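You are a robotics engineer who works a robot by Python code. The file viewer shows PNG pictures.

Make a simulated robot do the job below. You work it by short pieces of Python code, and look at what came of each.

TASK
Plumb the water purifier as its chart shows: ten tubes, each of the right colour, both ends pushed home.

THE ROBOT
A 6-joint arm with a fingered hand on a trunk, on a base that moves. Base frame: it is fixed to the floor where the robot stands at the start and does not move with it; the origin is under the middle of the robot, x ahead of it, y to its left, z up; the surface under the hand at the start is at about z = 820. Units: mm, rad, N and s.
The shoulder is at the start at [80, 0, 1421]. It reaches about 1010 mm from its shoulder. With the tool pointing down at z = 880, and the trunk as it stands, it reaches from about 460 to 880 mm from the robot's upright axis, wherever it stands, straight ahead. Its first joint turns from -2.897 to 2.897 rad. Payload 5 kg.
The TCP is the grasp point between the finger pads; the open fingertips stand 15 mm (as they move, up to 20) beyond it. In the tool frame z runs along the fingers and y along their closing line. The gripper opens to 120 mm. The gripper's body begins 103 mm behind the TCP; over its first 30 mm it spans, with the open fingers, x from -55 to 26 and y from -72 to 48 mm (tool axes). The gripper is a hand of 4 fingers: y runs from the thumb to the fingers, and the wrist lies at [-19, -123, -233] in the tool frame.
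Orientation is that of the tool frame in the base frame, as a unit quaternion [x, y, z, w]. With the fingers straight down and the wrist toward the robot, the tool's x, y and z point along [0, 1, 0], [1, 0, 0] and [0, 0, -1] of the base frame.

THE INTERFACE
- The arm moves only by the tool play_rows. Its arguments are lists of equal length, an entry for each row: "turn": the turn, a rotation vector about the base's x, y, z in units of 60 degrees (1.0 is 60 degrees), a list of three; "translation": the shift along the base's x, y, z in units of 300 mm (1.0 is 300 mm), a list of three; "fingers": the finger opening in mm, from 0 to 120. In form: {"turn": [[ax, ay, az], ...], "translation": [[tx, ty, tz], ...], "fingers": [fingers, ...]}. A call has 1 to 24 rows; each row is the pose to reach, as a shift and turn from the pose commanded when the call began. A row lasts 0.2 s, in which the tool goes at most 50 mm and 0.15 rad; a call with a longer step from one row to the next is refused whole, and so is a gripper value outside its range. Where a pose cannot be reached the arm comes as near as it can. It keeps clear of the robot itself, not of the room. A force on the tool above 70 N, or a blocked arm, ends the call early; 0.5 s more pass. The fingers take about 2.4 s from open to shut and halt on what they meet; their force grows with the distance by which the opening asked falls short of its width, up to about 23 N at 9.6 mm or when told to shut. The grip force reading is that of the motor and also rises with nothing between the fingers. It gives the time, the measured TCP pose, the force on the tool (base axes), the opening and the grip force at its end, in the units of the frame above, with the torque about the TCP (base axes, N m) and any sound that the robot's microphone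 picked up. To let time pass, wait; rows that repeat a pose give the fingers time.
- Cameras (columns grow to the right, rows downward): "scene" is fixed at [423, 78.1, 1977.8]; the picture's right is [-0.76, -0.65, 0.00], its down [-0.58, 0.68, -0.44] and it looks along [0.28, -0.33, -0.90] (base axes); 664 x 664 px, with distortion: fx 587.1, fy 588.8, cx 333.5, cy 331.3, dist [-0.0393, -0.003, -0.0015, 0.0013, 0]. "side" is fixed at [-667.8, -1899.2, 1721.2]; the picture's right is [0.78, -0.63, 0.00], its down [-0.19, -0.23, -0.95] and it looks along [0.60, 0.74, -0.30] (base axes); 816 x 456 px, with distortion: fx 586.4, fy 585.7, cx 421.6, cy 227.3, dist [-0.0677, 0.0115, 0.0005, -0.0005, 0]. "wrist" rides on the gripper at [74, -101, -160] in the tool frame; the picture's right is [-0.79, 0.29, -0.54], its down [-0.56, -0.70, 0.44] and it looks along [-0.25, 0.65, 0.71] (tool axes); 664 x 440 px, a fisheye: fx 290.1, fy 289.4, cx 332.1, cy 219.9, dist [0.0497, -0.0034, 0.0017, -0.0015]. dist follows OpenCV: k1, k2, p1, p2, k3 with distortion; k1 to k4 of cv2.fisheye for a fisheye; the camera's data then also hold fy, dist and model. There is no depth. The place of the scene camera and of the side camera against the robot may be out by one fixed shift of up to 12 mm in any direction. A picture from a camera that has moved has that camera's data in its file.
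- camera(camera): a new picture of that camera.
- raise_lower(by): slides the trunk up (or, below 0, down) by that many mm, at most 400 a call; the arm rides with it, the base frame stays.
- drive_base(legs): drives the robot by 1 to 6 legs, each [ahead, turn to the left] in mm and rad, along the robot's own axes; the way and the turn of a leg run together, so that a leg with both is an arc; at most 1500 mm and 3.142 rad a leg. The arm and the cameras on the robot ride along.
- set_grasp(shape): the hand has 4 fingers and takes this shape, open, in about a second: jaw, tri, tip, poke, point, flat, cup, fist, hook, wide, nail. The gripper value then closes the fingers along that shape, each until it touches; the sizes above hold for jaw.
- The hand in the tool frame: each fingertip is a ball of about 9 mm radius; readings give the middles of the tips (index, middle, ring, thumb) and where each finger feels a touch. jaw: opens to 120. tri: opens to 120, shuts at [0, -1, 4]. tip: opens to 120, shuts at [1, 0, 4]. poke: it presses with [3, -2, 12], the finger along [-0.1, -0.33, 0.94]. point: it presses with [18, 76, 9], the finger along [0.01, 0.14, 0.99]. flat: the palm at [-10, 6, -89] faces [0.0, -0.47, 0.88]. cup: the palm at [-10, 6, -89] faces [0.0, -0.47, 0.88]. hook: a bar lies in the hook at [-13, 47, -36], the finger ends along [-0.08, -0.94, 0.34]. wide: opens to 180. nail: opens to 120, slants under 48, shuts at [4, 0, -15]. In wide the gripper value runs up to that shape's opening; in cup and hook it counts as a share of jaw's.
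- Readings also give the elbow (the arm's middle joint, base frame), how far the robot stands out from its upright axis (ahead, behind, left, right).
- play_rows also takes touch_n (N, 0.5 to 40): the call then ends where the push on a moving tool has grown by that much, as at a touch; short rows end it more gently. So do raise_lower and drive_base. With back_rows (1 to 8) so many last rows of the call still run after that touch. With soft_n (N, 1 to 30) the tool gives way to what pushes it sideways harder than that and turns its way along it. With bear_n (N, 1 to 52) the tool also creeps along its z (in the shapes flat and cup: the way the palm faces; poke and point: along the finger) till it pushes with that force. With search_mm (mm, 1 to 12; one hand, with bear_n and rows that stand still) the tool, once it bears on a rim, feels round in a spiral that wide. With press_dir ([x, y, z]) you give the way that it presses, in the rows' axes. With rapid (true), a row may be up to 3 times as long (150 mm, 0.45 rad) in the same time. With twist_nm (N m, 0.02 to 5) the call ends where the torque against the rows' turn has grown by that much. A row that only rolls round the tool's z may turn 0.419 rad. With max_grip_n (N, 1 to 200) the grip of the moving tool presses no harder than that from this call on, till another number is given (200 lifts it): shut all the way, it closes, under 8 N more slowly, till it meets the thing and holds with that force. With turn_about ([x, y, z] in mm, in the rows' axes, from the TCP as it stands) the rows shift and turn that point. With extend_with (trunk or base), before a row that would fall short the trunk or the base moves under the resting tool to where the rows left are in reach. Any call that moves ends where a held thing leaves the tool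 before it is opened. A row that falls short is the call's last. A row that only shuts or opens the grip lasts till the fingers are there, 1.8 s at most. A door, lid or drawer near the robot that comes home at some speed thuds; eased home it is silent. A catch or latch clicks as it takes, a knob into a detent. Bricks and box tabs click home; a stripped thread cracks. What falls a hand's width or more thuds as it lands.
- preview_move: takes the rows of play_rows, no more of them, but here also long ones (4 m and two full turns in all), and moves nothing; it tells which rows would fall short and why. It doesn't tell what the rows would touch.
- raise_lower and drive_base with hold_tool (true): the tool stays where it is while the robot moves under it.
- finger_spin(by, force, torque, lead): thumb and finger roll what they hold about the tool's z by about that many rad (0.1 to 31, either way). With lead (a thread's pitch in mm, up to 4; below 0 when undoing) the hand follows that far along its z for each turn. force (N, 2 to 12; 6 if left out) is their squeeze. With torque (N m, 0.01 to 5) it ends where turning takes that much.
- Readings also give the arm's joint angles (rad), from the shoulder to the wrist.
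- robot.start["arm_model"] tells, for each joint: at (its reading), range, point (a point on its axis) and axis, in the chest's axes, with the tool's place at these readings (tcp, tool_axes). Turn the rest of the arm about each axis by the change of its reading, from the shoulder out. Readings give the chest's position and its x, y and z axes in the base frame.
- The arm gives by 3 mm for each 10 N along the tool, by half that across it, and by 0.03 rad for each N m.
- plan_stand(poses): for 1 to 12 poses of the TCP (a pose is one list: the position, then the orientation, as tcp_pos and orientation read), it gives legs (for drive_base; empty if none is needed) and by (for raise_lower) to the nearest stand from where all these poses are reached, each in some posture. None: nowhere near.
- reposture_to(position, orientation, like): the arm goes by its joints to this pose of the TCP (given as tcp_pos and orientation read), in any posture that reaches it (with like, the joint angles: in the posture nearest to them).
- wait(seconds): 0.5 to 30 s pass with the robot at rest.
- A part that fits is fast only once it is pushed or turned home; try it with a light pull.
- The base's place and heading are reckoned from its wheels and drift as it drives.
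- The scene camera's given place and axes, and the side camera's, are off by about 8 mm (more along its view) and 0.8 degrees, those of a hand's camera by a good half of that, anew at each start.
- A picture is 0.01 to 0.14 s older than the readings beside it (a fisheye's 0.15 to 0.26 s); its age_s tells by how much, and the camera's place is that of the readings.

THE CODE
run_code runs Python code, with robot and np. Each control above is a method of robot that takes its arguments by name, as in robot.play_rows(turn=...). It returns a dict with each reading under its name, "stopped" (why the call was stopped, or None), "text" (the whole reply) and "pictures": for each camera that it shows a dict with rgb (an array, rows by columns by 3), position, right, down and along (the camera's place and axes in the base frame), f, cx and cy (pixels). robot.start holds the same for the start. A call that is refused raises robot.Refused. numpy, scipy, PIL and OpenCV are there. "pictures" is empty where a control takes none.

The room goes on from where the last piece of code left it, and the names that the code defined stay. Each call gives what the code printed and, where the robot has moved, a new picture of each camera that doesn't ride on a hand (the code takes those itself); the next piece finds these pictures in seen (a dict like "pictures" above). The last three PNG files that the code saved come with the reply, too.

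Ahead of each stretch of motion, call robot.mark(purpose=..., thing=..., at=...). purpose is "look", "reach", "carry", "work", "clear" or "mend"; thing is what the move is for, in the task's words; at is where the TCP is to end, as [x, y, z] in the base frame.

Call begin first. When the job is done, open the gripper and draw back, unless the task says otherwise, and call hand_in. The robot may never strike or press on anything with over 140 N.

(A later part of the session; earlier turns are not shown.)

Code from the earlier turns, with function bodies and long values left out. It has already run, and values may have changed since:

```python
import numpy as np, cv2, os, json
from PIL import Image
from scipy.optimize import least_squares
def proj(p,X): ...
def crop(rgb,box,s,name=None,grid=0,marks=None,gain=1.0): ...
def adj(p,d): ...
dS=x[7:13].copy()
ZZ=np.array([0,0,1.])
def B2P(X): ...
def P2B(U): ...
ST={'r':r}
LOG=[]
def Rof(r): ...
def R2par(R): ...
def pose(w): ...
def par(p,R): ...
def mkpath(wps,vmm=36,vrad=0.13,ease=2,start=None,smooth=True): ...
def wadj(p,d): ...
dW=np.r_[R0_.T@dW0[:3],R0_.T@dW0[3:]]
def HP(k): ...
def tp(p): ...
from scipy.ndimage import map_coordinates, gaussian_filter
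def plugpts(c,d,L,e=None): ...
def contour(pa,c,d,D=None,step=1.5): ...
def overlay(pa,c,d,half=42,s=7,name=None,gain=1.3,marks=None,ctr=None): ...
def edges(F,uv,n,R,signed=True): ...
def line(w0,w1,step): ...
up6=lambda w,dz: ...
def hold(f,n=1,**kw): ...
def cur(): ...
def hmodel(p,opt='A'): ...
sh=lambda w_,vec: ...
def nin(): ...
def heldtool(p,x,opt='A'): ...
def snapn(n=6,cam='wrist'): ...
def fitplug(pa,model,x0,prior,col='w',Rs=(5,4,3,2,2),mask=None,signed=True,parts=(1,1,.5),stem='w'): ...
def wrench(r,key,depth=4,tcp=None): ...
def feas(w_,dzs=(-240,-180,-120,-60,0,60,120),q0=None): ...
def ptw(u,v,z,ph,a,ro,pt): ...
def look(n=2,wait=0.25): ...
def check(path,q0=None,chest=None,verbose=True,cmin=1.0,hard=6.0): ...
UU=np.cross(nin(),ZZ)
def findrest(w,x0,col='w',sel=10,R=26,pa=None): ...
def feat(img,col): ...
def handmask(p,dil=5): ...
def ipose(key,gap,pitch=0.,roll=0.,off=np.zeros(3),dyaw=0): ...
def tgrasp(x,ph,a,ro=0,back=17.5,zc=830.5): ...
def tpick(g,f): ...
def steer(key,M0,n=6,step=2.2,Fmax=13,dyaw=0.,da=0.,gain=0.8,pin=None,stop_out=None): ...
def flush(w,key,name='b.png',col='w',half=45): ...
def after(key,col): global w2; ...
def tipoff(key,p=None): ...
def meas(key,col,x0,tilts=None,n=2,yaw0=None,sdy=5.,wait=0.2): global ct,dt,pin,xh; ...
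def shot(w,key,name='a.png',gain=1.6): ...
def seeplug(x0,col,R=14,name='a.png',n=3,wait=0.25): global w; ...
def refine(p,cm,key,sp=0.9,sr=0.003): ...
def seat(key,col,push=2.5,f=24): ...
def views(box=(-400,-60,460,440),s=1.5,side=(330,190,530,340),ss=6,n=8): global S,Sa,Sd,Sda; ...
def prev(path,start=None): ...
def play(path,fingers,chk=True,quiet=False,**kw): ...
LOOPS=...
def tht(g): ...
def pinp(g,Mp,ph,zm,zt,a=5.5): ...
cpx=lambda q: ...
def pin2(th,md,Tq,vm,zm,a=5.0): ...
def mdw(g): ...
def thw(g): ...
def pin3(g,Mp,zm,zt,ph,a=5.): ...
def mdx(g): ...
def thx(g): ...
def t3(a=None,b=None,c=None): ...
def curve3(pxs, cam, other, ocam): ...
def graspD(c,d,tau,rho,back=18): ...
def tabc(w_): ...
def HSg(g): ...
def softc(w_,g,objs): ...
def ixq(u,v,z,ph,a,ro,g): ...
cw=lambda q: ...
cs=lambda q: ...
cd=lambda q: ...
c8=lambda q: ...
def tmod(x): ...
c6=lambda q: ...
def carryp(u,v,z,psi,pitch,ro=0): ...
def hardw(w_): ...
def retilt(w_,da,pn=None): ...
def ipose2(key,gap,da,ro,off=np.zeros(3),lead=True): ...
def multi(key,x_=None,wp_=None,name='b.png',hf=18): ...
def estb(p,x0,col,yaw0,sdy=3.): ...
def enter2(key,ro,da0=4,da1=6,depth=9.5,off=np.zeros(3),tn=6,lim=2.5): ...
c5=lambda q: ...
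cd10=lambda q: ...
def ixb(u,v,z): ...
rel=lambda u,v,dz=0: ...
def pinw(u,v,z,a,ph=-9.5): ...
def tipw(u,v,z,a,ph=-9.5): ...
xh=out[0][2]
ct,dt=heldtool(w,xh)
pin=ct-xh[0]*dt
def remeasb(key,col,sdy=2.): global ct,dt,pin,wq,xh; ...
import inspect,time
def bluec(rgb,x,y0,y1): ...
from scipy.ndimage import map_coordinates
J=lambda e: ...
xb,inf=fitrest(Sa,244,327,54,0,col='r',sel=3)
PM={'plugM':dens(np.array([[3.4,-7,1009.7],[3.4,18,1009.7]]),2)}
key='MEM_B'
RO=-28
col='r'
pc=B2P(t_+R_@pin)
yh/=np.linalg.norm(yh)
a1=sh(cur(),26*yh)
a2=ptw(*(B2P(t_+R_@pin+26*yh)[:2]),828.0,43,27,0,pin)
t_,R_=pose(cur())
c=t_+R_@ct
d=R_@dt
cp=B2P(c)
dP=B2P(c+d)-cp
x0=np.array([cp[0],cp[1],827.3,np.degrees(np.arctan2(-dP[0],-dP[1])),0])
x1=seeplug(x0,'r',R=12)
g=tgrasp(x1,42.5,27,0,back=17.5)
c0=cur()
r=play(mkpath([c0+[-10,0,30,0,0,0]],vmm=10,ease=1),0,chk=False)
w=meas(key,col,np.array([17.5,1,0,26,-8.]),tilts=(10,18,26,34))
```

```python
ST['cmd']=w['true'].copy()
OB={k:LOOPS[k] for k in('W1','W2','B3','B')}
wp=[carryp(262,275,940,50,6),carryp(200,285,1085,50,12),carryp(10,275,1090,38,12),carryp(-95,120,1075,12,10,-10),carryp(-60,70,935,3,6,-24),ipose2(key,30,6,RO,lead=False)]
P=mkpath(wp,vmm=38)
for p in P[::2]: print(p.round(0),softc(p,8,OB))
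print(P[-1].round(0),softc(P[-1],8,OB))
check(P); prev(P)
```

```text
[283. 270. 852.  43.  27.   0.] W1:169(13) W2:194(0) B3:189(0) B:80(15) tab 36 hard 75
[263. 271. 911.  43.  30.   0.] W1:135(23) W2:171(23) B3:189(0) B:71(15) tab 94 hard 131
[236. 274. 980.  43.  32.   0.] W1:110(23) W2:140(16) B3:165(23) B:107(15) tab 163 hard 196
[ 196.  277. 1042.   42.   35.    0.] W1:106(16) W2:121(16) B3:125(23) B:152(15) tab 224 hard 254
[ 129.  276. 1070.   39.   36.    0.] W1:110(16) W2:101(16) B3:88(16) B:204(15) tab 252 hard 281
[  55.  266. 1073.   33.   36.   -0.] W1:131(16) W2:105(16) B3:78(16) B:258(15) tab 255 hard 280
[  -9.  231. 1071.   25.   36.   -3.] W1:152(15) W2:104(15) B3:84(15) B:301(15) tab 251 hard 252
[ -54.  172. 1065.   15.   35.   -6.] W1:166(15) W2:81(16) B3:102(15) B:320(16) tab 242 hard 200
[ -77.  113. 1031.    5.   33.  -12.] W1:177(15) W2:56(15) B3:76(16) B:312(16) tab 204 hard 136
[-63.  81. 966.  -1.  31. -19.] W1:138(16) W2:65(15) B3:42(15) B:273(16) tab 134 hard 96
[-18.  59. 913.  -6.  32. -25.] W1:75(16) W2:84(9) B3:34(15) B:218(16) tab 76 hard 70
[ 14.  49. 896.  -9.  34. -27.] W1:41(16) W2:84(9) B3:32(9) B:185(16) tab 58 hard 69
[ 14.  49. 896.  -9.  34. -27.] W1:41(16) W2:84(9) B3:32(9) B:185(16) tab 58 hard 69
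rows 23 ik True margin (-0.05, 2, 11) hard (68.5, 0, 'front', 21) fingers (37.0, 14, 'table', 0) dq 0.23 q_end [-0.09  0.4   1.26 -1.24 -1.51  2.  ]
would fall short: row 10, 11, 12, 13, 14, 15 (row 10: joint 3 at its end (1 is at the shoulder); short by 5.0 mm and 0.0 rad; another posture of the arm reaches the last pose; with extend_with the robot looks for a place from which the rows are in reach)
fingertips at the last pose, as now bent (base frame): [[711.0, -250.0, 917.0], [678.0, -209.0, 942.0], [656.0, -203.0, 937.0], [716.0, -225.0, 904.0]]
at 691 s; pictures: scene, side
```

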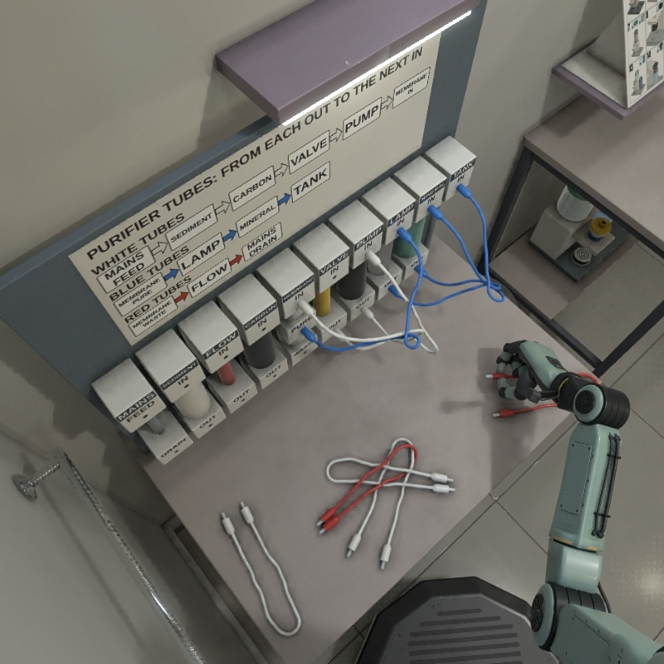

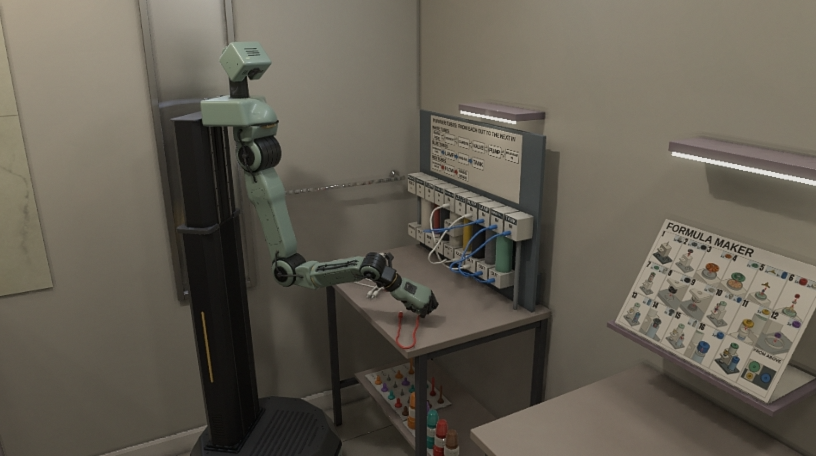

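```python
def minsoft(P,OB,g=8):
    H_=HSg(g); m=1e9
    for w_ in P:
        p,R=pose(w_); U=B2P(p+H_[:,:3]@R.T)
        for k,L_ in OB.items(): m=min(m,(np.linalg.norm(U[:,None]-L_[None],axis=2).min(1)-H_[:,3]-2.9).min())
    return round(m)
for vv in (235,255):
  for zz in (1050,1075):
    for ps,pt in ((38,4),(65,4),(65,12),(15,4)):
        wp=[carryp(262,270,940,50,6),carryp(200,vv+12,zz,50+(ps-38)/2,pt),carryp(10,vv,zz+5,ps,pt),carryp(-95,115,zz-5,12+(ps-38)/2,pt,-10),carryp(-60,70,935,3,6,-24),ipose2(key,30,6,RO,lead=False)]
        P=mkpath(wp,vmm=38); print(vv,zz,ps,pt,minsoft(P,OB),end=' '); check(P)
```

```text
235 1050 38 4 32 rows 21 ik True margin (0.1, 2, 10) hard (68.4, 0, 'front', 19) fingers (37.0, 14, 'table', 0) dq 0.20 q_end [-0.09  0.4   1.26 -1.24 -1.51  2.  ]
235 1050 65 4 16 rows 23 ik True margin (0.14, 2, 11) hard (68.6, 0, 'front', 21) fingers (36.8, 14, 'table', 0) dq 0.23 q_end [-0.09  0.4   1.26 -1.24 -1.51  2.  ]
235 1050 65 12 17 rows 23 ik True margin (0.15, 2, 11) hard (68.6, 0, 'front', 21) fingers (36.9, 14, 'table', 0) dq 0.25 q_end [-0.09  0.4   1.26 -1.24 -1.51  2.  ]
235 1050 15 4 32 rows 21 ik True margin (0.07, 4, 12) hard (68.0, 0, 'front', 18) fingers (37.0, 14, 'table', 0) dq 0.18 q_end [-0.09  0.4   1.26 -1.24 -1.51  2.  ]
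235 1075 38 4 30 rows 22 ik True margin (0.07, 2, 10) hard (68.4, 0, 'front', 20) fingers (37.0, 14, 'table', 0) dq 0.20 q_end [-0.09  0.4   1.26 -1.24 -1.51  2.  ]
235 1075 65 4 29 rows 23 ik True margin (0.11, 4, 9) hard (68.5, 0, 'front', 21) fingers (37.2, 14, 'table', 0) dq 0.23 q_end [-0.09  0.4   1.26 -1.24 -1.51  2.  ]
235 1075 65 12 28 rows 24 ik True margin (0.11, 2, 12) hard (68.6, 0, 'front', 22) fingers (36.7, 14, 'table', 0) dq 0.25 q_end [-0.09  0.4   1.26 -1.24 -1.51  2.  ]
235 1075 15 4 31 rows 22 ik True margin (0.03, 4, 13) hard (67.9, 0, 'front', 19) fingers (37.0, 14, 'table', 0) dq 0.19 q_end [-0.09  0.4   1.26 -1.24 -1.51  2.  ]
255 1050 38 4 32 rows 21 ik True margin (0.06, 2, 10) hard (68.4, 0, 'front', 19) fingers (37.2, 14, 'table', 0) dq 0.21 q_end [-0.09  0.4   1.26 -1.24 -1.51  2.  ]
255 1050 65 4 31 rows 23 ik True margin (0.1, 2, 11) hard (68.6, 0, 'front', 21) fingers (36.8, 14, 'table', 0) dq 0.23 q_end [-0.09  0.4   1.26 -1.24 -1.51  2.  ]
255 1050 65 12 31 rows 23 ik True margin (0.11, 2, 11) hard (68.6, 0, 'front', 21) fingers (36.9, 14, 'table', 0) dq 0.25 q_end [-0.09  0.4   1.26 -1.24 -1.51  2.  ]
255 1050 15 4 32 rows 21 ik True margin (0.06, 4, 12) hard (68.0, 0, 'front', 18) fingers (37.2, 14, 'table', 0) dq 0.19 q_end [-0.09  0.4   1.26 -1.24 -1.51  2.  ]
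255 1075 38 4 30 rows 22 ik True margin (0.02, 2, 10) hard (68.4, 0, 'front', 20) fingers (37.2, 14, 'table', 0) dq 0.20 q_end [-0.09  0.4   1.26 -1.24 -1.51  2.  ]
255 1075 65 4 29 rows 23 ik True margin (0.07, 2, 11) hard (68.5, 0, 'front', 21) fingers (37.2, 14, 'table', 0) dq 0.23 q_end [-0.09  0.4   1.26 -1.24 -1.51  2.  ]
255 1075 65 12 29 rows 24 ik True margin (0.07, 2, 12) hard (68.6, 0, 'front', 22) fingers (36.8, 14, 'table', 0) dq 0.25 q_end [-0.09  0.4   1.26 -1.24 -1.51  2.  ]
255 1075 15 4 31 rows 22 ik True margin (0.01, 4, 12) hard (68.0, 0, 'front', 19) fingers (37.2, 14, 'table', 0) dq 0.20 q_end [-0.09  0.4   1.26 -1.24 -1.51  2.  ]
at 691 s; pictures: none, as the robot has not moved
```

```python
vv,zz,ps,pt=234,1070,52,9
wp=[carryp(262,270,940,50,6),carryp(200,vv+14,zz,54,pt),carryp(10,vv,zz+5,ps,pt),carryp(-95,115,zz-5,17,pt,-10),carryp(-60,70,935,3,6,-24),ipose2(key,30,6,RO,lead=False)]
P=mkpath(wp,vmm=38); print(minsoft(P,OB)); rp=prev(P)
if 'every row' not in rp['text']: raise RuntimeError
r=play(P,0)
w=meas(key,col,xh.copy(),(0,8,16,24,32)); print(tipoff(key,w['true']), list(w['holes']))
rd=(np.r_[B2P(w['r']['tcp_pos']),R2par(Rof(w['r']))]+par(*tp(w)))/2
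OFFS=0.6*(w['true']-rd); ST['cmd']=w['true'].copy()
shot(w,key)
multi(key,wp_=w)
```

```text
30
every row is in reach
fingertips at the last pose, as now bent (base frame): [[711.0, -250.0, 917.0], [678.0, -209.0, 942.0], [656.0, -203.0, 937.0], [716.0, -225.0, 904.0]]
rows 23 ik True margin (0.08, 2, 11) hard (68.5, 0, 'front', 21) fingers (36.7, 14, 'table', 0) dq 0.24 q_end [-0.09  0.4   1.26 -1.24 -1.51  2.  ]
t696.3 at [ 13.1  50.3 896.8  -9.4  33.8 -26.9] F [ 0.9 -0.4  0.1] gap 4.6 grip 9.8 tips [5.1, 9.6, -14.5] [3.8, -15.8, -15.6] touch [[4.2, 4.3, -11.8], None, None, [3.3, -9.2, -14.1]] {'stops so far': '1, the hardest at 90 N'}
true [ 11.6  51.2 896.8  -9.2  33.7 -26.6] cmd [ 13.6  49.2 896.2  -9.2  34.1 -26.7] holes 2
held [14.9  0.6  4.8  4.1 -6.4] yaws [np.float64(-5.8), np.float64(-7.6), np.float64(-5.9)] 0.77 64.0 tl 2.9 gap 4.6 grip 9.8
(array([-4.2, 33.9,  6.9]), np.float64(-10.3), np.float64(22.3)) ['CARB_B', 'MEM_B']
at 697 s; pictures: scene, side, a.png, b.png
```

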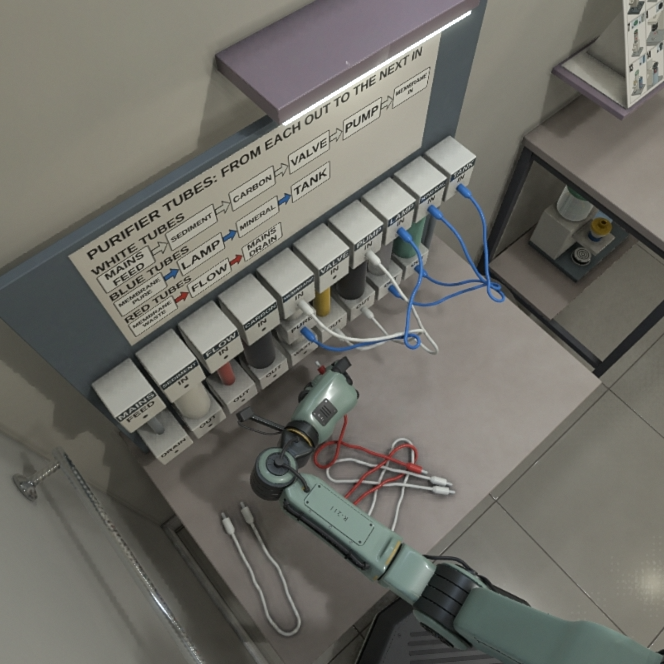

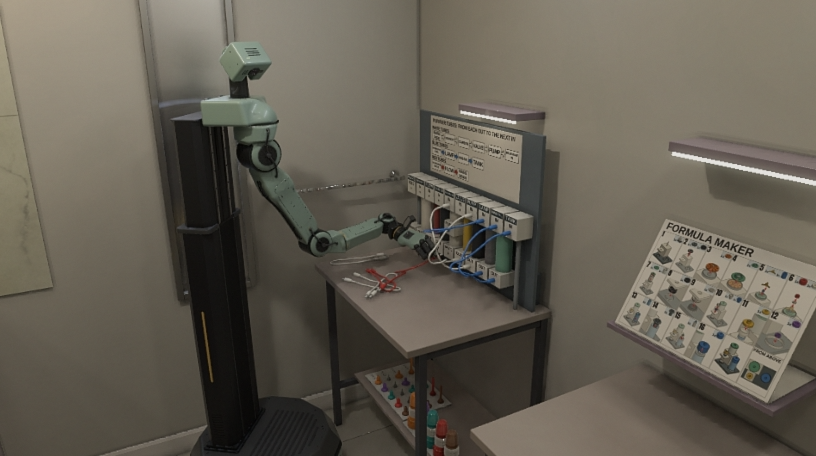

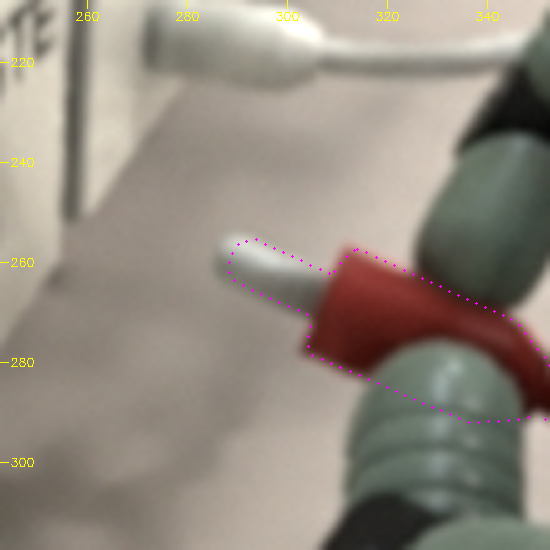

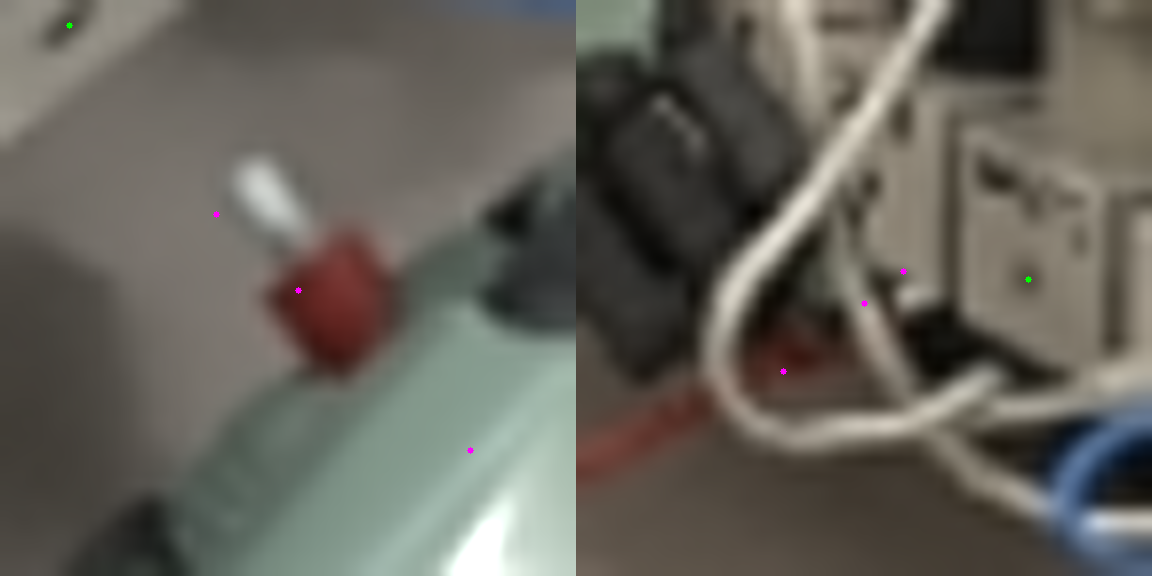

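```python
views((-330,-20,200,440),2.0,side=(340,220,460,310),ss=9,n=10)
```

```text
at 697 s; pictures: b.png, c.png
```

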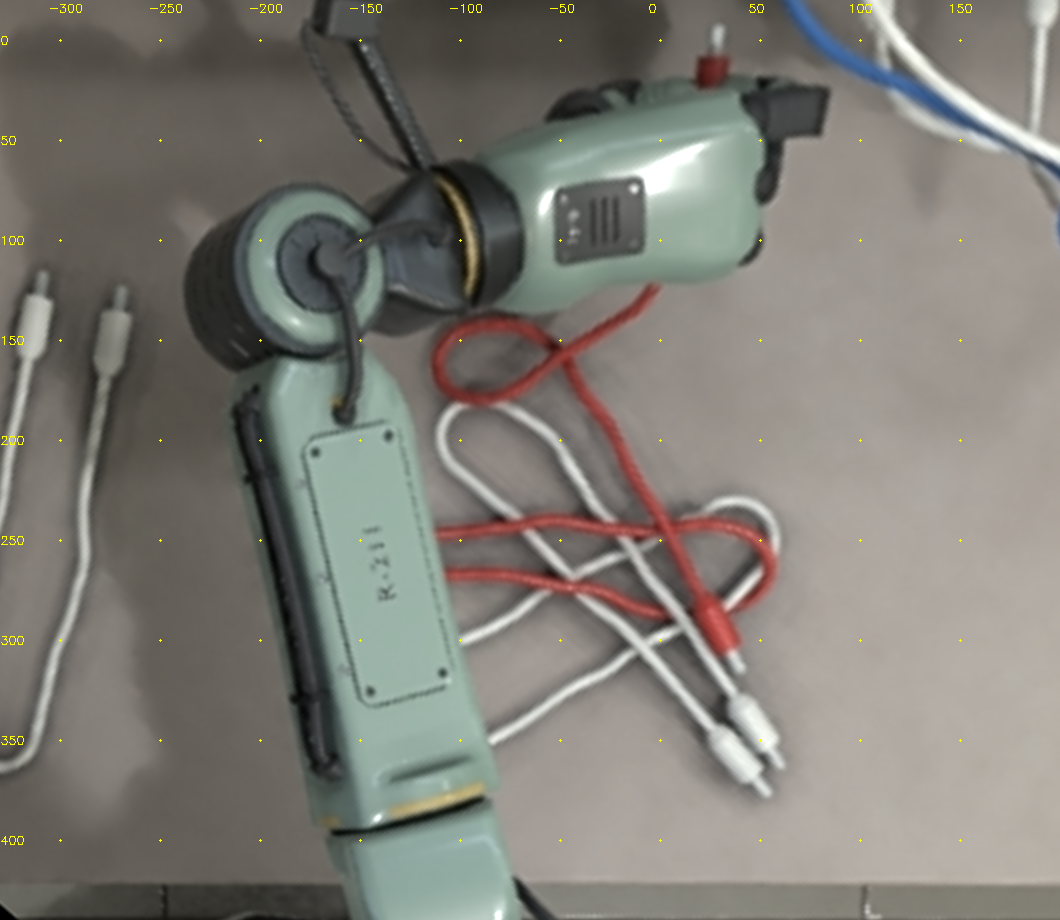

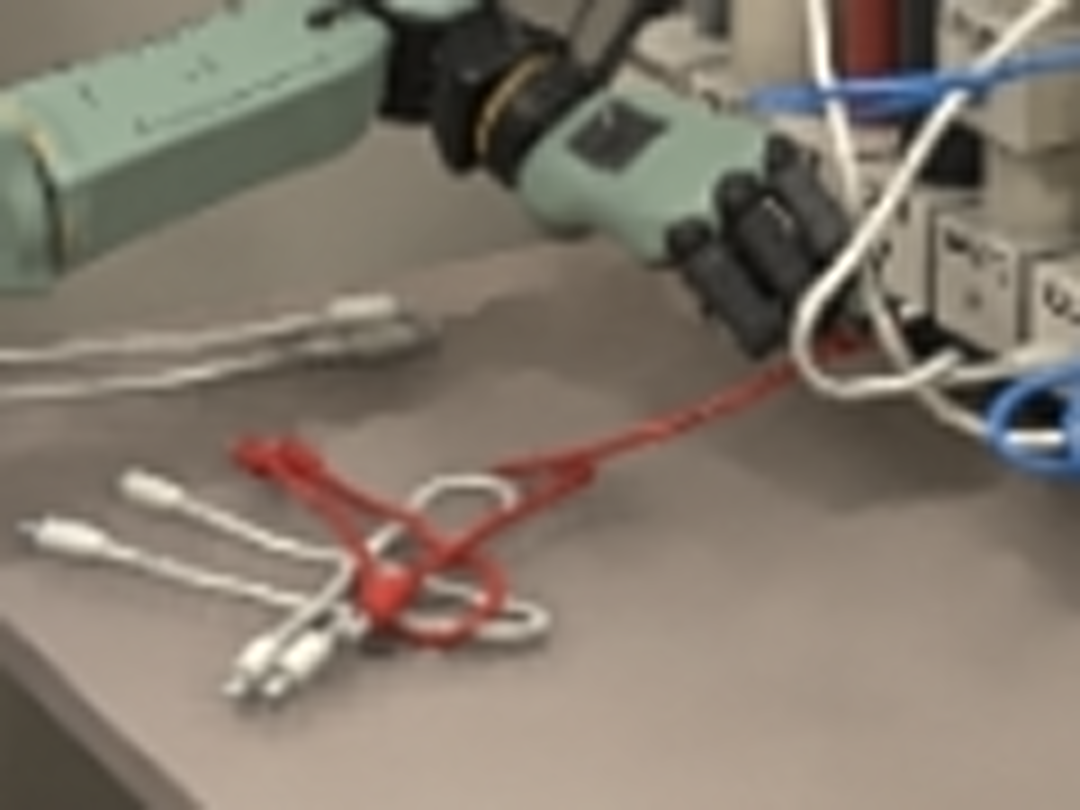

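```python
def holeoff(pa_,key,R=2.2):
    g_=gaussian_filter(pa_['rgb'].astype(float).mean(2),0.6); q=proj(pa_,HP(key))[0]
    xs=np.arange(-R,R+.01,0.1); X,Y=np.meshgrid(xs,xs); V=map_coordinates(g_,[q[1]+Y,q[0]+X],order=3); V=np.clip(V.min()+0.35*(np.median(V)-V.min())-V,0,None)
    return np.array([(V*X).sum(),(V*Y).sum()])/V.sum()
def fit2(wp_,key,col,x0,Lmin=-6,ho=None,ws=1.0,n=12,name='b.png',sdy=8,tcol=None):
    pw=wadj(wp_,dW); f=hmodel(wp_); t0,R0=tp(wp_); t1,R1=pose(cur()); Rr=R1@R0.T
    fs_=lambda x:(lambda c,d:(t1+Rr@(c-t0),Rr@d))(*f(x))
    ps=adj(snapn(n,'scene'),dS); ho=holeoff(ps,key) if ho is None else ho; ps=dict(ps); ps['cx']=ps['cx']+ho[0]; ps['cy']=ps['cy']+ho[1]
    m=handmask(wp_,3); x=np.array(x0,float); xp=np.array([x0[0],0.3,x0[2],x0[3],-8.])
    V=[]
    for pa,mod,mk,k in ((pw,f,m,1.),(ps,fs_,None,ws)):
        img=gaussian_filter(pa['rgb'].astype(float),(0.5,0.5,0)) if mk is not None else pa['rgb'].astype(float); V.append((pa,mod,mk,k,feat(img,'g' if mk is not None else 'w'),feat(img,col if mk is not None or tcol is None else tcol)))
    for R in (4,3,2,2,2):
        O=[]
        for pa,mod,mk,k,Fw,Fc in V:
            c,d=mod(x); L,n_,part=contour(pa,c,d); X=plugpts(c,d,L); uv=proj(pa,X)
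            keep=(map_coordinates(mk.astype(float),[uv[:,1],uv[:,0]],order=0,mode='nearest')<0.5) if mk is not None else ((X-c)@d>Lmin)
            L,n_,part,uv=L[keep],n_[keep],part[keep],uv[keep]
            off,g=edges(Fw,uv,n_,R,True); o2,g2=edges(Fc,uv,n_,R); off=np.where(part>0,o2,off); g=np.where(part>0,g2,g)
            O.append([pa,mod,L,n_,uv+off[:,None]*n_,k*np.clip((g-5)/20,0,1)*np.array((.8,1,0))[part],np.ones(len(uv))])
        er=lambda o,x:((proj(o[0],plugpts(*o[1](x),o[2]))-o[4])*o[3]).sum(1)
        for it in range(3):
            x=least_squares(lambda x:np.concatenate([o[6]*o[5]*er(o,x) for o in O]+[1.5*(x-xp)/np.array([5,0.8,3,30,sdy])]),x).x
            for o in O: o[6]=1/np.sqrt(1+(er(o,x)/0.7)**2)
    print('joint',x.round(1),'hole off',ho.round(2),[(round(float(np.sqrt((o[5]*np.minimum(er(o,x)**2,4)).sum()/(o[5].sum()+1e-9))),2),round(float(o[5].sum()))) for o in O])
    c,d=fs_(x); ctr=np.round(proj(ps,c+6*d)[0]).astype(int); im=crop(ps['rgb'],(ctr[0]-15,ctr[1]-15,ctr[0]+15,ctr[1]+15),18,gain=1.3).copy(); L,n_,part=contour(ps,c,d,step=1.5); th=np.linspace(0,6.28,16)
    for Q,cl in ((plugpts(c,d,L),(255,0,255)),(HP(key)+3.2*np.outer(np.cos(th),UU)+3.2*np.outer(np.sin(th),ZZ),(0,255,0))):
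        for q in proj(ps,Q): cv2.circle(im,tuple(((q-ctr+15.5)*18).round().astype(int).tolist()),2,cl,-1)
    if name: Image.fromarray(np.hstack([overlay(pw,*f(x),half=45,s=6,gain=1.5),im])).save(name)
    return x
xj=fit2(w,key,col,[15.5,0.5,4.5,14,0.])
xj=fit2(w,key,col,xj)
```

```text
joint [17.5  0.6  4.5 21.5  3.3] hole off [-0.06 -0.05] [(0.6, 67), (0.34, 13)]
joint [16.9  0.9  5.1 16.6  0.6] hole off [-0.06 -0.05] [(0.61, 67), (0.64, 13)]
at 697 s; pictures: b.png
```

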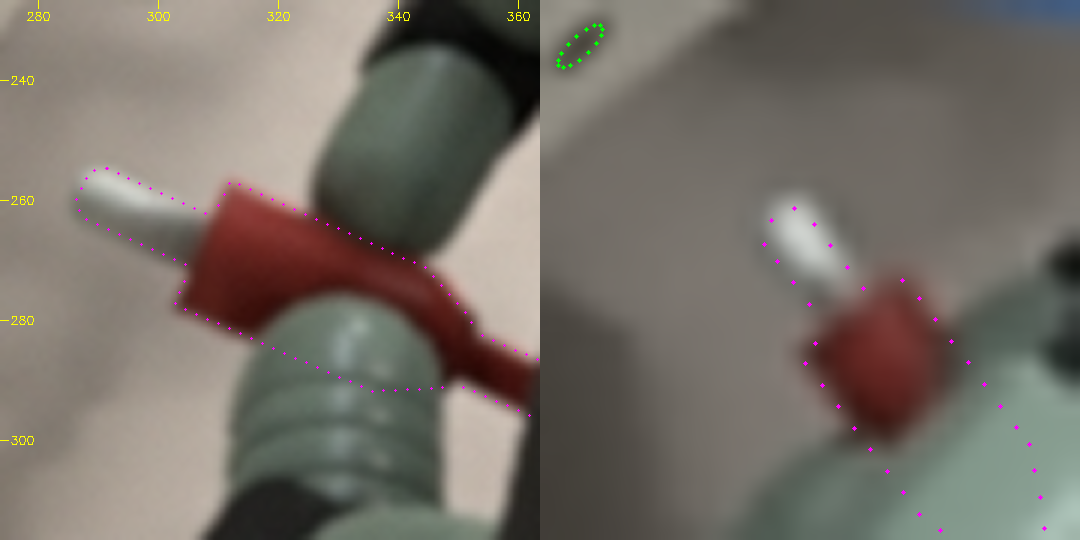

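```python
def sethold(p,x):
    global xh,ct,dt,pin
    xh=np.array(x,float); ct,dt=heldtool(p,xh); pin=ct-xh[0]*dt
sethold(w,[17.4,0.7,4.6,20.5,2.8]); print(tipoff(key))
for ro in (-24,-28,-32,-36):
  for da in (0,3,6):
    p_=retilt(ipose(key,-13.8,0,ro),da); print(ro,da,p_.round(0),softc(p_,8,{**PM,'B3':LOOPS['B3']}), feas(p_,dzs=(-53,)))
```

```text
(array([ 4. , 31. ,  2.5]), np.float64(5.5), np.float64(13.0))
-24 0 [ 10.   9. 901.   3.  19. -24.] plugM:0(9) B3:-3(9) tab 67 hard 19  -53:m0.52j4c7q7=1.7
-24 3 [ 10.   8. 901.   3.  22. -24.] plugM:4(9) B3:-1(9) tab 66 hard 24  -53:m0.56j4c7q7=1.7
-24 6 [ 10.   8. 901.   3.  25. -24.] plugM:8(9) B3:0(9) tab 66 hard 28  -53:m0.60j4c7q7=1.8
-28 0 [ 11.   9. 901.   3.  19. -28.] plugM:3(9) B3:0(9) tab 64 hard 20  -53:m0.52j4c6q7=1.7
-28 3 [ 11.   8. 901.   3.  22. -28.] plugM:6(9) B3:2(9) tab 64 hard 24  -53:m0.56j4c7q7=1.8
-28 6 [ 10.   8. 901.   3.  25. -28.] plugM:9(9) B3:3(9) tab 63 hard 28  -53:m0.60j4c7q7=1.8
-32 0 [ 11.   9. 902.   3.  19. -32.] plugM:6(9) B3:5(9) tab 61 hard 20  -53:m0.53j4c6q7=1.8
-32 3 [ 11.   8. 902.   3.  22. -32.] plugM:8(9) B3:6(9) tab 61 hard 24  -53:m0.57j4c7q7=1.8
-32 6 [ 11.   8. 902.   3.  25. -32.] plugM:11(9) B3:7(9) tab 61 hard 28  -53:m0.61j4c7q7=1.8
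-36 0 [ 12.   9. 902.   3.  18. -36.] plugM:10(9) B3:9(9) tab 59 hard 20  -53:m0.53j4c6q7=1.8
-36 3 [ 12.   8. 902.   3.  21. -36.] plugM:12(9) B3:10(9) tab 59 hard 24  -53:m0.57j4c7q7=1.8
-36 6 [ 12.   8. 902.   3.  24. -36.] plugM:15(9) B3:11(9) tab 58 hard 28  -53:m0.61j4c7q7=1.9
at 697 s; pictures: none, as the robot has not moved
```

```python
RO=-34
a1=ipose2(key,8,3,RO); r=play(mkpath([a1],vmm=12,vrad=0.08,ease=1),0,quiet=True,chk=False)
M0=np.mean([wrench(l,key)[1] for l in LOG[-2:]],0)
time.sleep(0.2); wq=snapn(2); ST['cmd']=refine(wq,cur(),key)
xj=fit2(wq,key,col,xh,Lmin=-4); sethold(wq,xj); print(tipoff(key))
shot(wq,key)
```

```text
t698.4 at [ 14.2  30.3 901.6   2.7  22.1 -34. ] F [ 0.3 -0.3  0.1] gap 5.3 grip 10.3 tips [5.1, 9.6, -14.5] [4.2, -16.0, -16.8] touch [[3.0, 3.8, -11.4], None, None, [3.2, -9.4, -11.3]] {'stops so far': '1, the hardest at 90 N'}
refined [ 13.3  30.7 901.1   3.1  21.7 -34.1] chain [ 12.5  29.9 900.2   3.2  21.6 -34.1] holes ['CARB_B', 'MEM_B']
joint [14.9  0.5  5.7  2.2 -6.3] hole off [-0.09  0.1 ] [(0.73, 64), (1.27, 1)]
(array([-7.9, 11.8,  5.1]), np.float64(-18.9), np.float64(12.3))
at 699 s; pictures: scene, side, b.png, a.png
```

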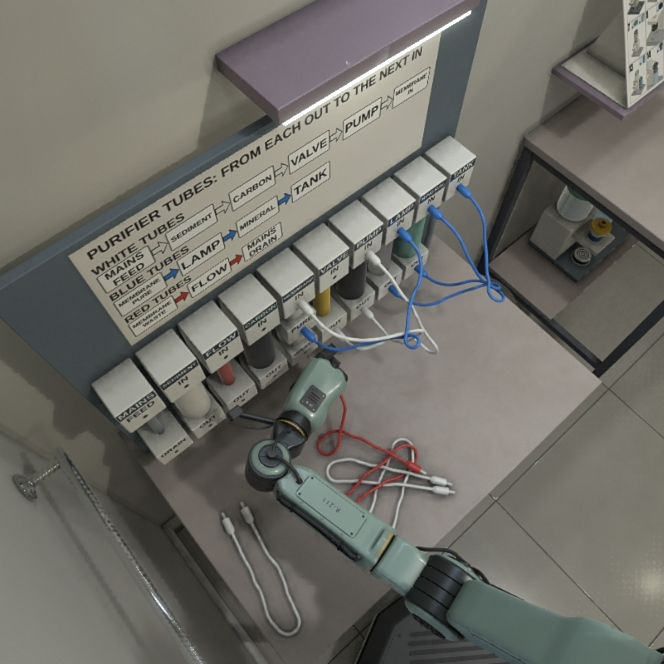

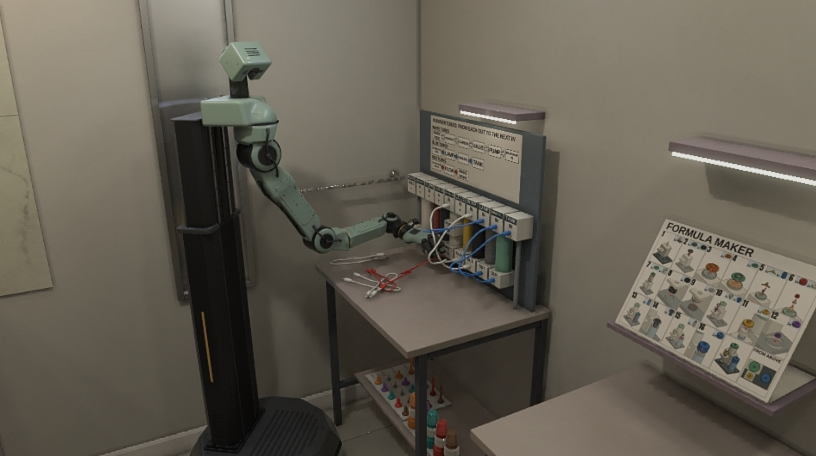

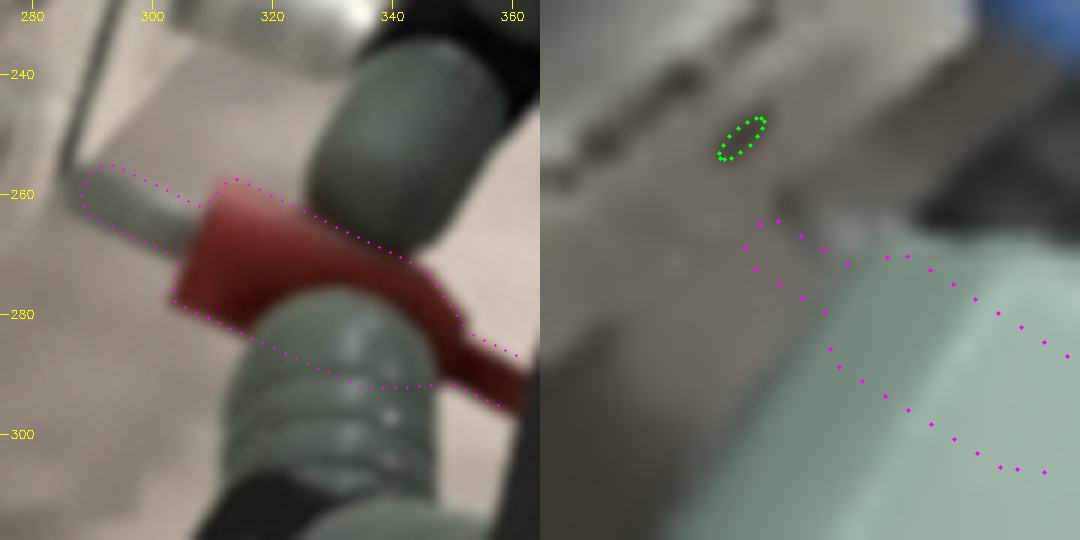

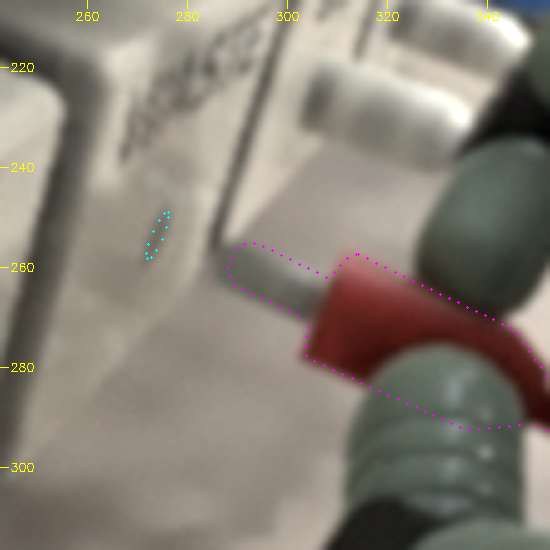

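```python
def show2(wp_,key,name='b.png',n=20,hf=12,lo=None):
    ps=adj(snapn(n,'scene'),dS); ho=holeoff(ps,key); ps=dict(ps); ps['cx']=ps['cx']+ho[0]; ps['cy']=ps['cy']+ho[1]
    t1,R1=pose(cur()); c=t1+R1@ct; d=R1@dt; s=540//(2*hf); ctr=np.round(proj(ps,c+13*d)[0]).astype(int); im=crop(ps['rgb'],(ctr[0]-hf,ctr[1]-hf,ctr[0]+hf,ctr[1]+hf),s).astype(float)
    m=im[im.shape[0]//4:-im.shape[0]//4,im.shape[1]//4:-im.shape[1]//4]; a,b=np.percentile(m,[0.5,99.5]); im=np.clip((im-a)/(b-a)*235+10,0,255).astype(np.uint8).copy()
    L,n_,part=contour(ps,c,d,step=1.5); th=np.linspace(0,6.28,16)
    for Q,cl in ((plugpts(c,d,L),(255,0,255)),(HP(key)+3.2*np.outer(np.cos(th),UU)+3.2*np.outer(np.sin(th),ZZ),(0,255,0))):
        for q in proj(ps,Q): cv2.circle(im,tuple(((q-ctr+hf+.5)*s).round().astype(int).tolist()),2,cl,-1)
    a_=shot(wp_,key,None,gain=1.7); Image.fromarray(np.hstack([a_[:im.shape[0]],im[:a_.shape[0]]])).save(name); print('hole off',ho.round(2))
x0=np.array([17.4,0.7,4.6,20.5,2.8])
xn,inf=fitplug(wadj(wq,dW),hmodel(wq),x0,lambda x:1.5*(x-x0)/np.array([1,0.5,1.0,1.0,1.5]),col=col,stem='g',mask=handmask(wq,3),Rs=(2,2,2),parts=(.4,1,0)); print(xn.round(1),inf['rms'],inf['W'])
sethold(wq,xn); print(tipoff(key)); show2(wq,key)
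```

```text
[17.2  0.5  5.3 20.3  3.1] 0.76 57.0
(array([0.9, 9. , 0.6]), np.float64(-1.4), np.float64(2.9))
hole off [-0.09  0.09]
at 699 s; pictures: b.png
```

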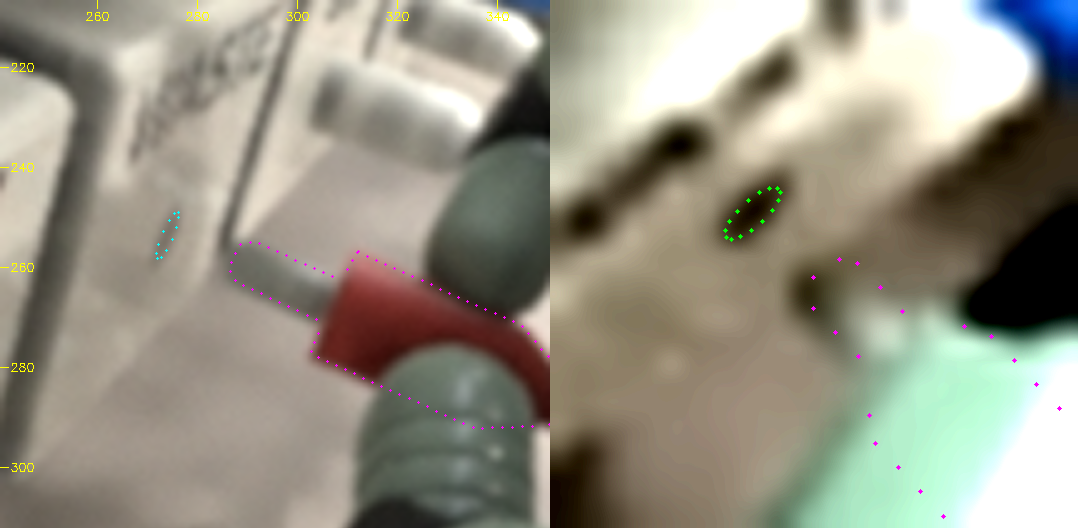

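```python
dep=enter2(key,RO,da0=3,da1=3,off=0.7*UU-0.4*ZZ,tn=4)
after(key,col)
```

```text
t701.5 at [ 12.8  16.6 902.    3.1  21.9 -34.5] F [ 0.7 -0.1  1.6] gap 4.7 grip 20.5 tips [5.9, 11.0, -14.0] [2.9, -16.7, -16.7] touch [[4.9, 4.7, -7.5], None, None, [1.3, -8.5, -8.7]] STOP stopped in row 12: the force on the tool changed by as much as was asked; the commanded pose now lies on the r {'stops so far': '1, the hardest at 90 N'}
F [ 0.1 -0.7  1.6] M [ 45.   56.  -25.5] out 26.3 depth 4.7 minclear 28.1
true [ 14.5  15.6 900.9   4.1  21.5 -34.7] cmd [ 12.8  16.6 902.    3.1  21.9 -34.5] holes 1
pinch-hole (right,out,up) [-0.1 25.5  2.6] tipline 6.2
at 701 s; pictures: scene, side, b.png
```

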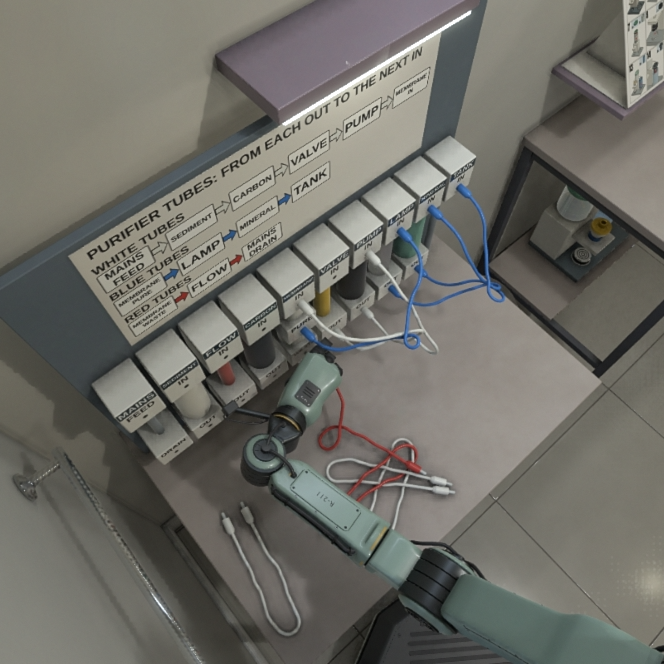

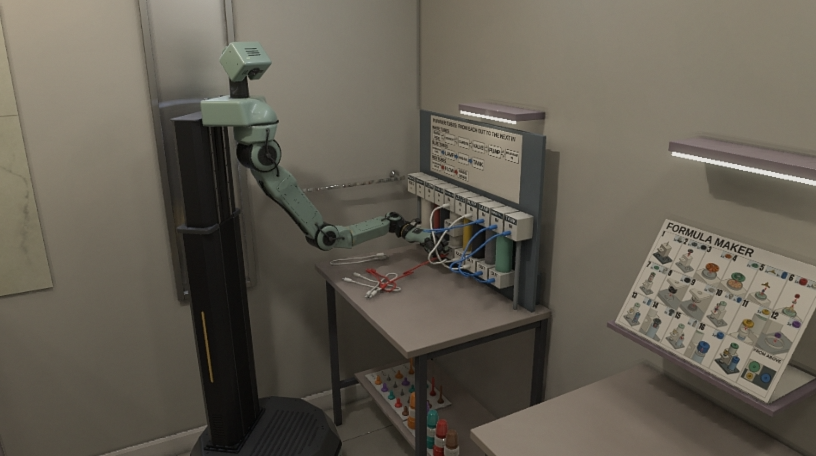

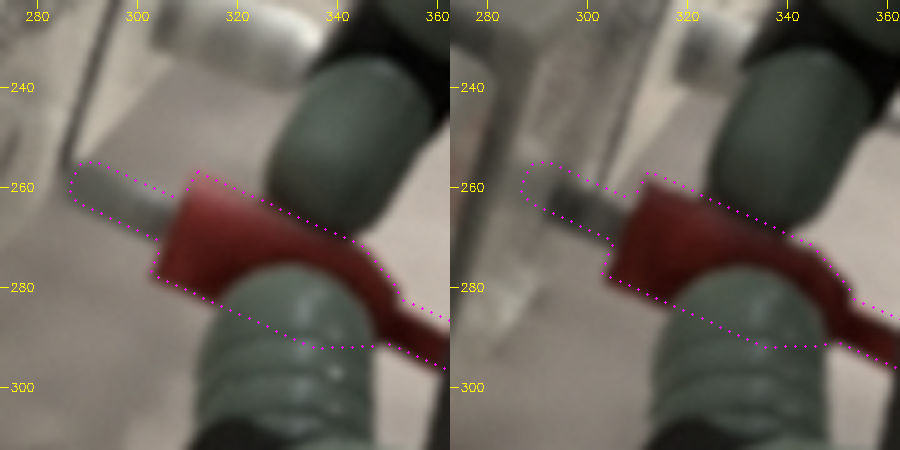

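```python
r=steer(key,M0,n=5,step=2.4,Fmax=16,pin=pin,stop_out=xh[0]-2)
print(r.get('touch'))
if r.get('heard'):
    seat(key,col); w=look(); flush(w,key,'a.png',col=col)
else: after(key,col)
```

```text
t702.1 du -0.3 dz 0.7 s 2.4 -> F [-5.3 -3.8  1.3] M [ -9.  -23.  -91.5] out 25.5 gap 4.7 grip 22.9 tl 9 
t702.7 du -1.1 dz -0.3 s 2.4 -> F [-6.  -4.2  2.6] M [  17.    60.  -114.5] out 24.7 gap 4.7 grip 23.0 tl 9 
t703.3 du -1.2 dz 0.8 s 2.4 -> F [-8.9 -4.9  1.1] M [  33.   -56.  -101.5] out 22.8 gap 4.7 grip 23.2 tl 9 
t704.0 du -1.2 dz -0.7 s 2.4 -> F [-7.1 -0.1  0.6] M [   7.    36.  -127.5] out 20.7 gap 4.7 grip 23.0 tl 5 
t704.4 du -1.2 dz 0.5 s 2.4 -> F [-10.7  -4.1   1.6] M [26.  -6.  -8.5] out 20.1 gap 4.8 grip 22.8 tl 5 
[[4.0, 4.8, -8.0], None, None, [1.1, -9.4, -10.5]]
true [ 11.2  10.3 901.1   4.5  20.8 -34.5] cmd [  7.8   4.6 903.    3.1  21.9 -34.5] holes 1
pinch-hole (right,out,up) [-2.7 20.4  2.4] tipline 5.1
at 705 s; pictures: scene, side, b.png
```

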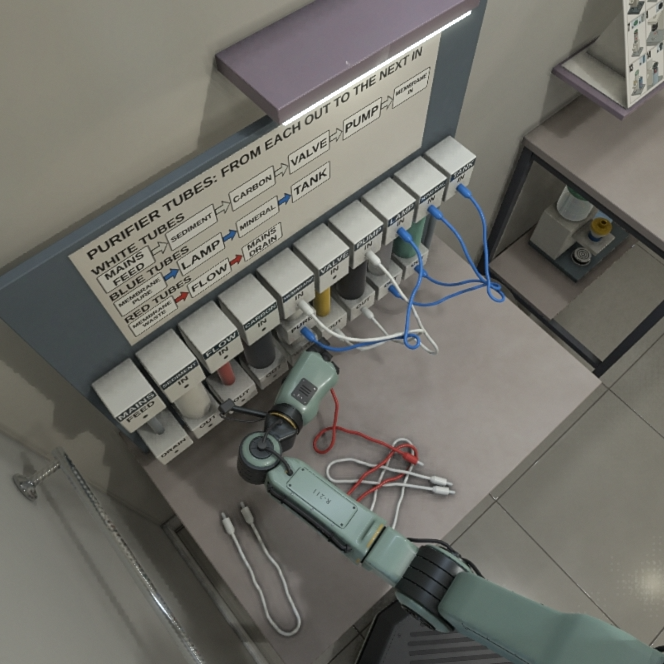

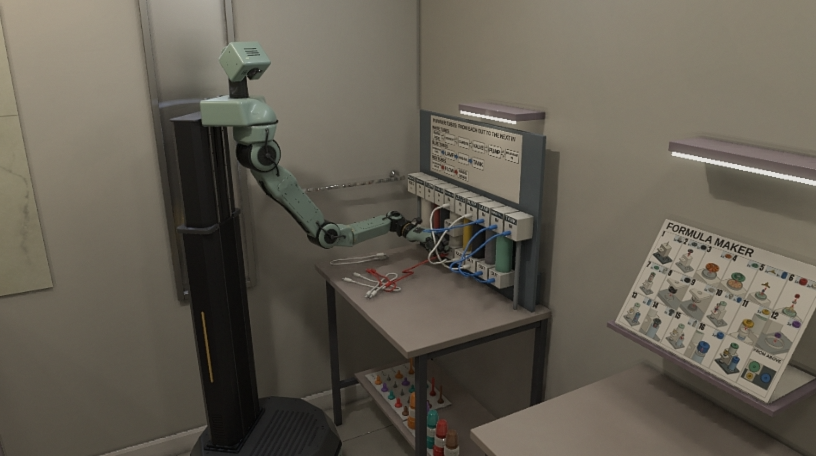

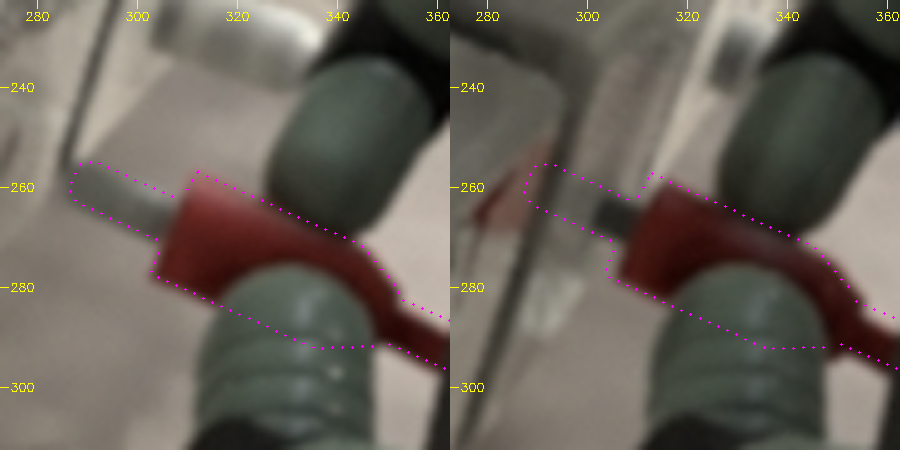

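```python
r=steer(key,M0,n=6,step=2.4,Fmax=18,pin=pin,stop_out=13.0)
print(r.get('touch'))
if r.get('heard'):
    seat(key,col); w=look(); flush(w,key,'a.png',col=col)
else: after(key,col)
```

```text
t705.6 du -0.1 dz -0.1 s 2.4 -> F [-14.1  -3.2   2. ] M [36.  32.  -9.5] out 19.4 gap 4.8 grip 22.6 tl 5 
t706.2 du -0.1 dz 0.4 s 2.0 -> F [-10.3  -5.    1.3] M [ 19.    5.  -38.5] out 15.1 gap 4.8 grip 23.3 tl 2 
t706.6 du -0.5 dz 0.1 s 2.4 -> F [-11.3  -4.7   1.7] M [43.   6.  -1.5] out 14.3 gap 4.8 grip 23.3 tl 7 snap
[[5.0, 4.9, -9.2], None, None, [1.1, -9.3, -9.5]]
t707.1 at [  9.    2.7 904.    3.4  21.5 -34. ] F [ 4.2 14.6  2. ] gap 4.8 grip 23.3 tips [5.7, 11.0, -15.5] [2.4, -15.3, -16.0] touch [[5.0, 5.1, -9.1], None, None, [1.0, -9.2, -8.7]] {'stops so far': '1, the hardest at 90 N'}
t708.0 at [ 10.6   6.7 903.9   3.5  21.6 -34. ] F [ 6.1 -4.2  1.9] gap 3.7 grip 23.3 tips [5.4, 11.1, -13.3] [5.5, -15.0, -15.6] touch [[9.8, 6.0, -6.1], None, None, [3.3, -9.4, -7.3]] {'stops so far': '1, the hardest at 90 N'}
t708.6 at [  8.1   7.1 904.    3.5  21.6 -33.9] F [ 1.8 -0.4  2. ] gap 5.4 grip 0.1 tips [6.0, 12.8, -12.5] [5.8, -15.6, -14.9] touch [[8.0, 7.0, -7.1], None, None, None] {'stops so far': '1, the hardest at 90 N'}
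t709.3 at [  8.7   6.9 902.2   3.8  21.2 -34.1] F [-0.7 -0.5  0.1] mean [0.5 0.  0.1] gap 24.9 grip 0.0 tips [4.2, 21.8, -15.1] [4.1, -23.0, -15.0] {'stops so far': '1, the hardest at 90 N'}
MEM_B pushed -14.5 pulled 4.2 out at pull 15.1
true [  7.1   7.1 900.1   4.1  21.3 -33.9] cmd [  8.3   6.2 903.8   3.1  21.9 -34.5] holes 0
MEM_B shoulder stands out by 0.5 [-0.3  0.5 -1.3 -0.1  2.7] 1.04 75.0
at 709 s; pictures: scene, side, a.png
```

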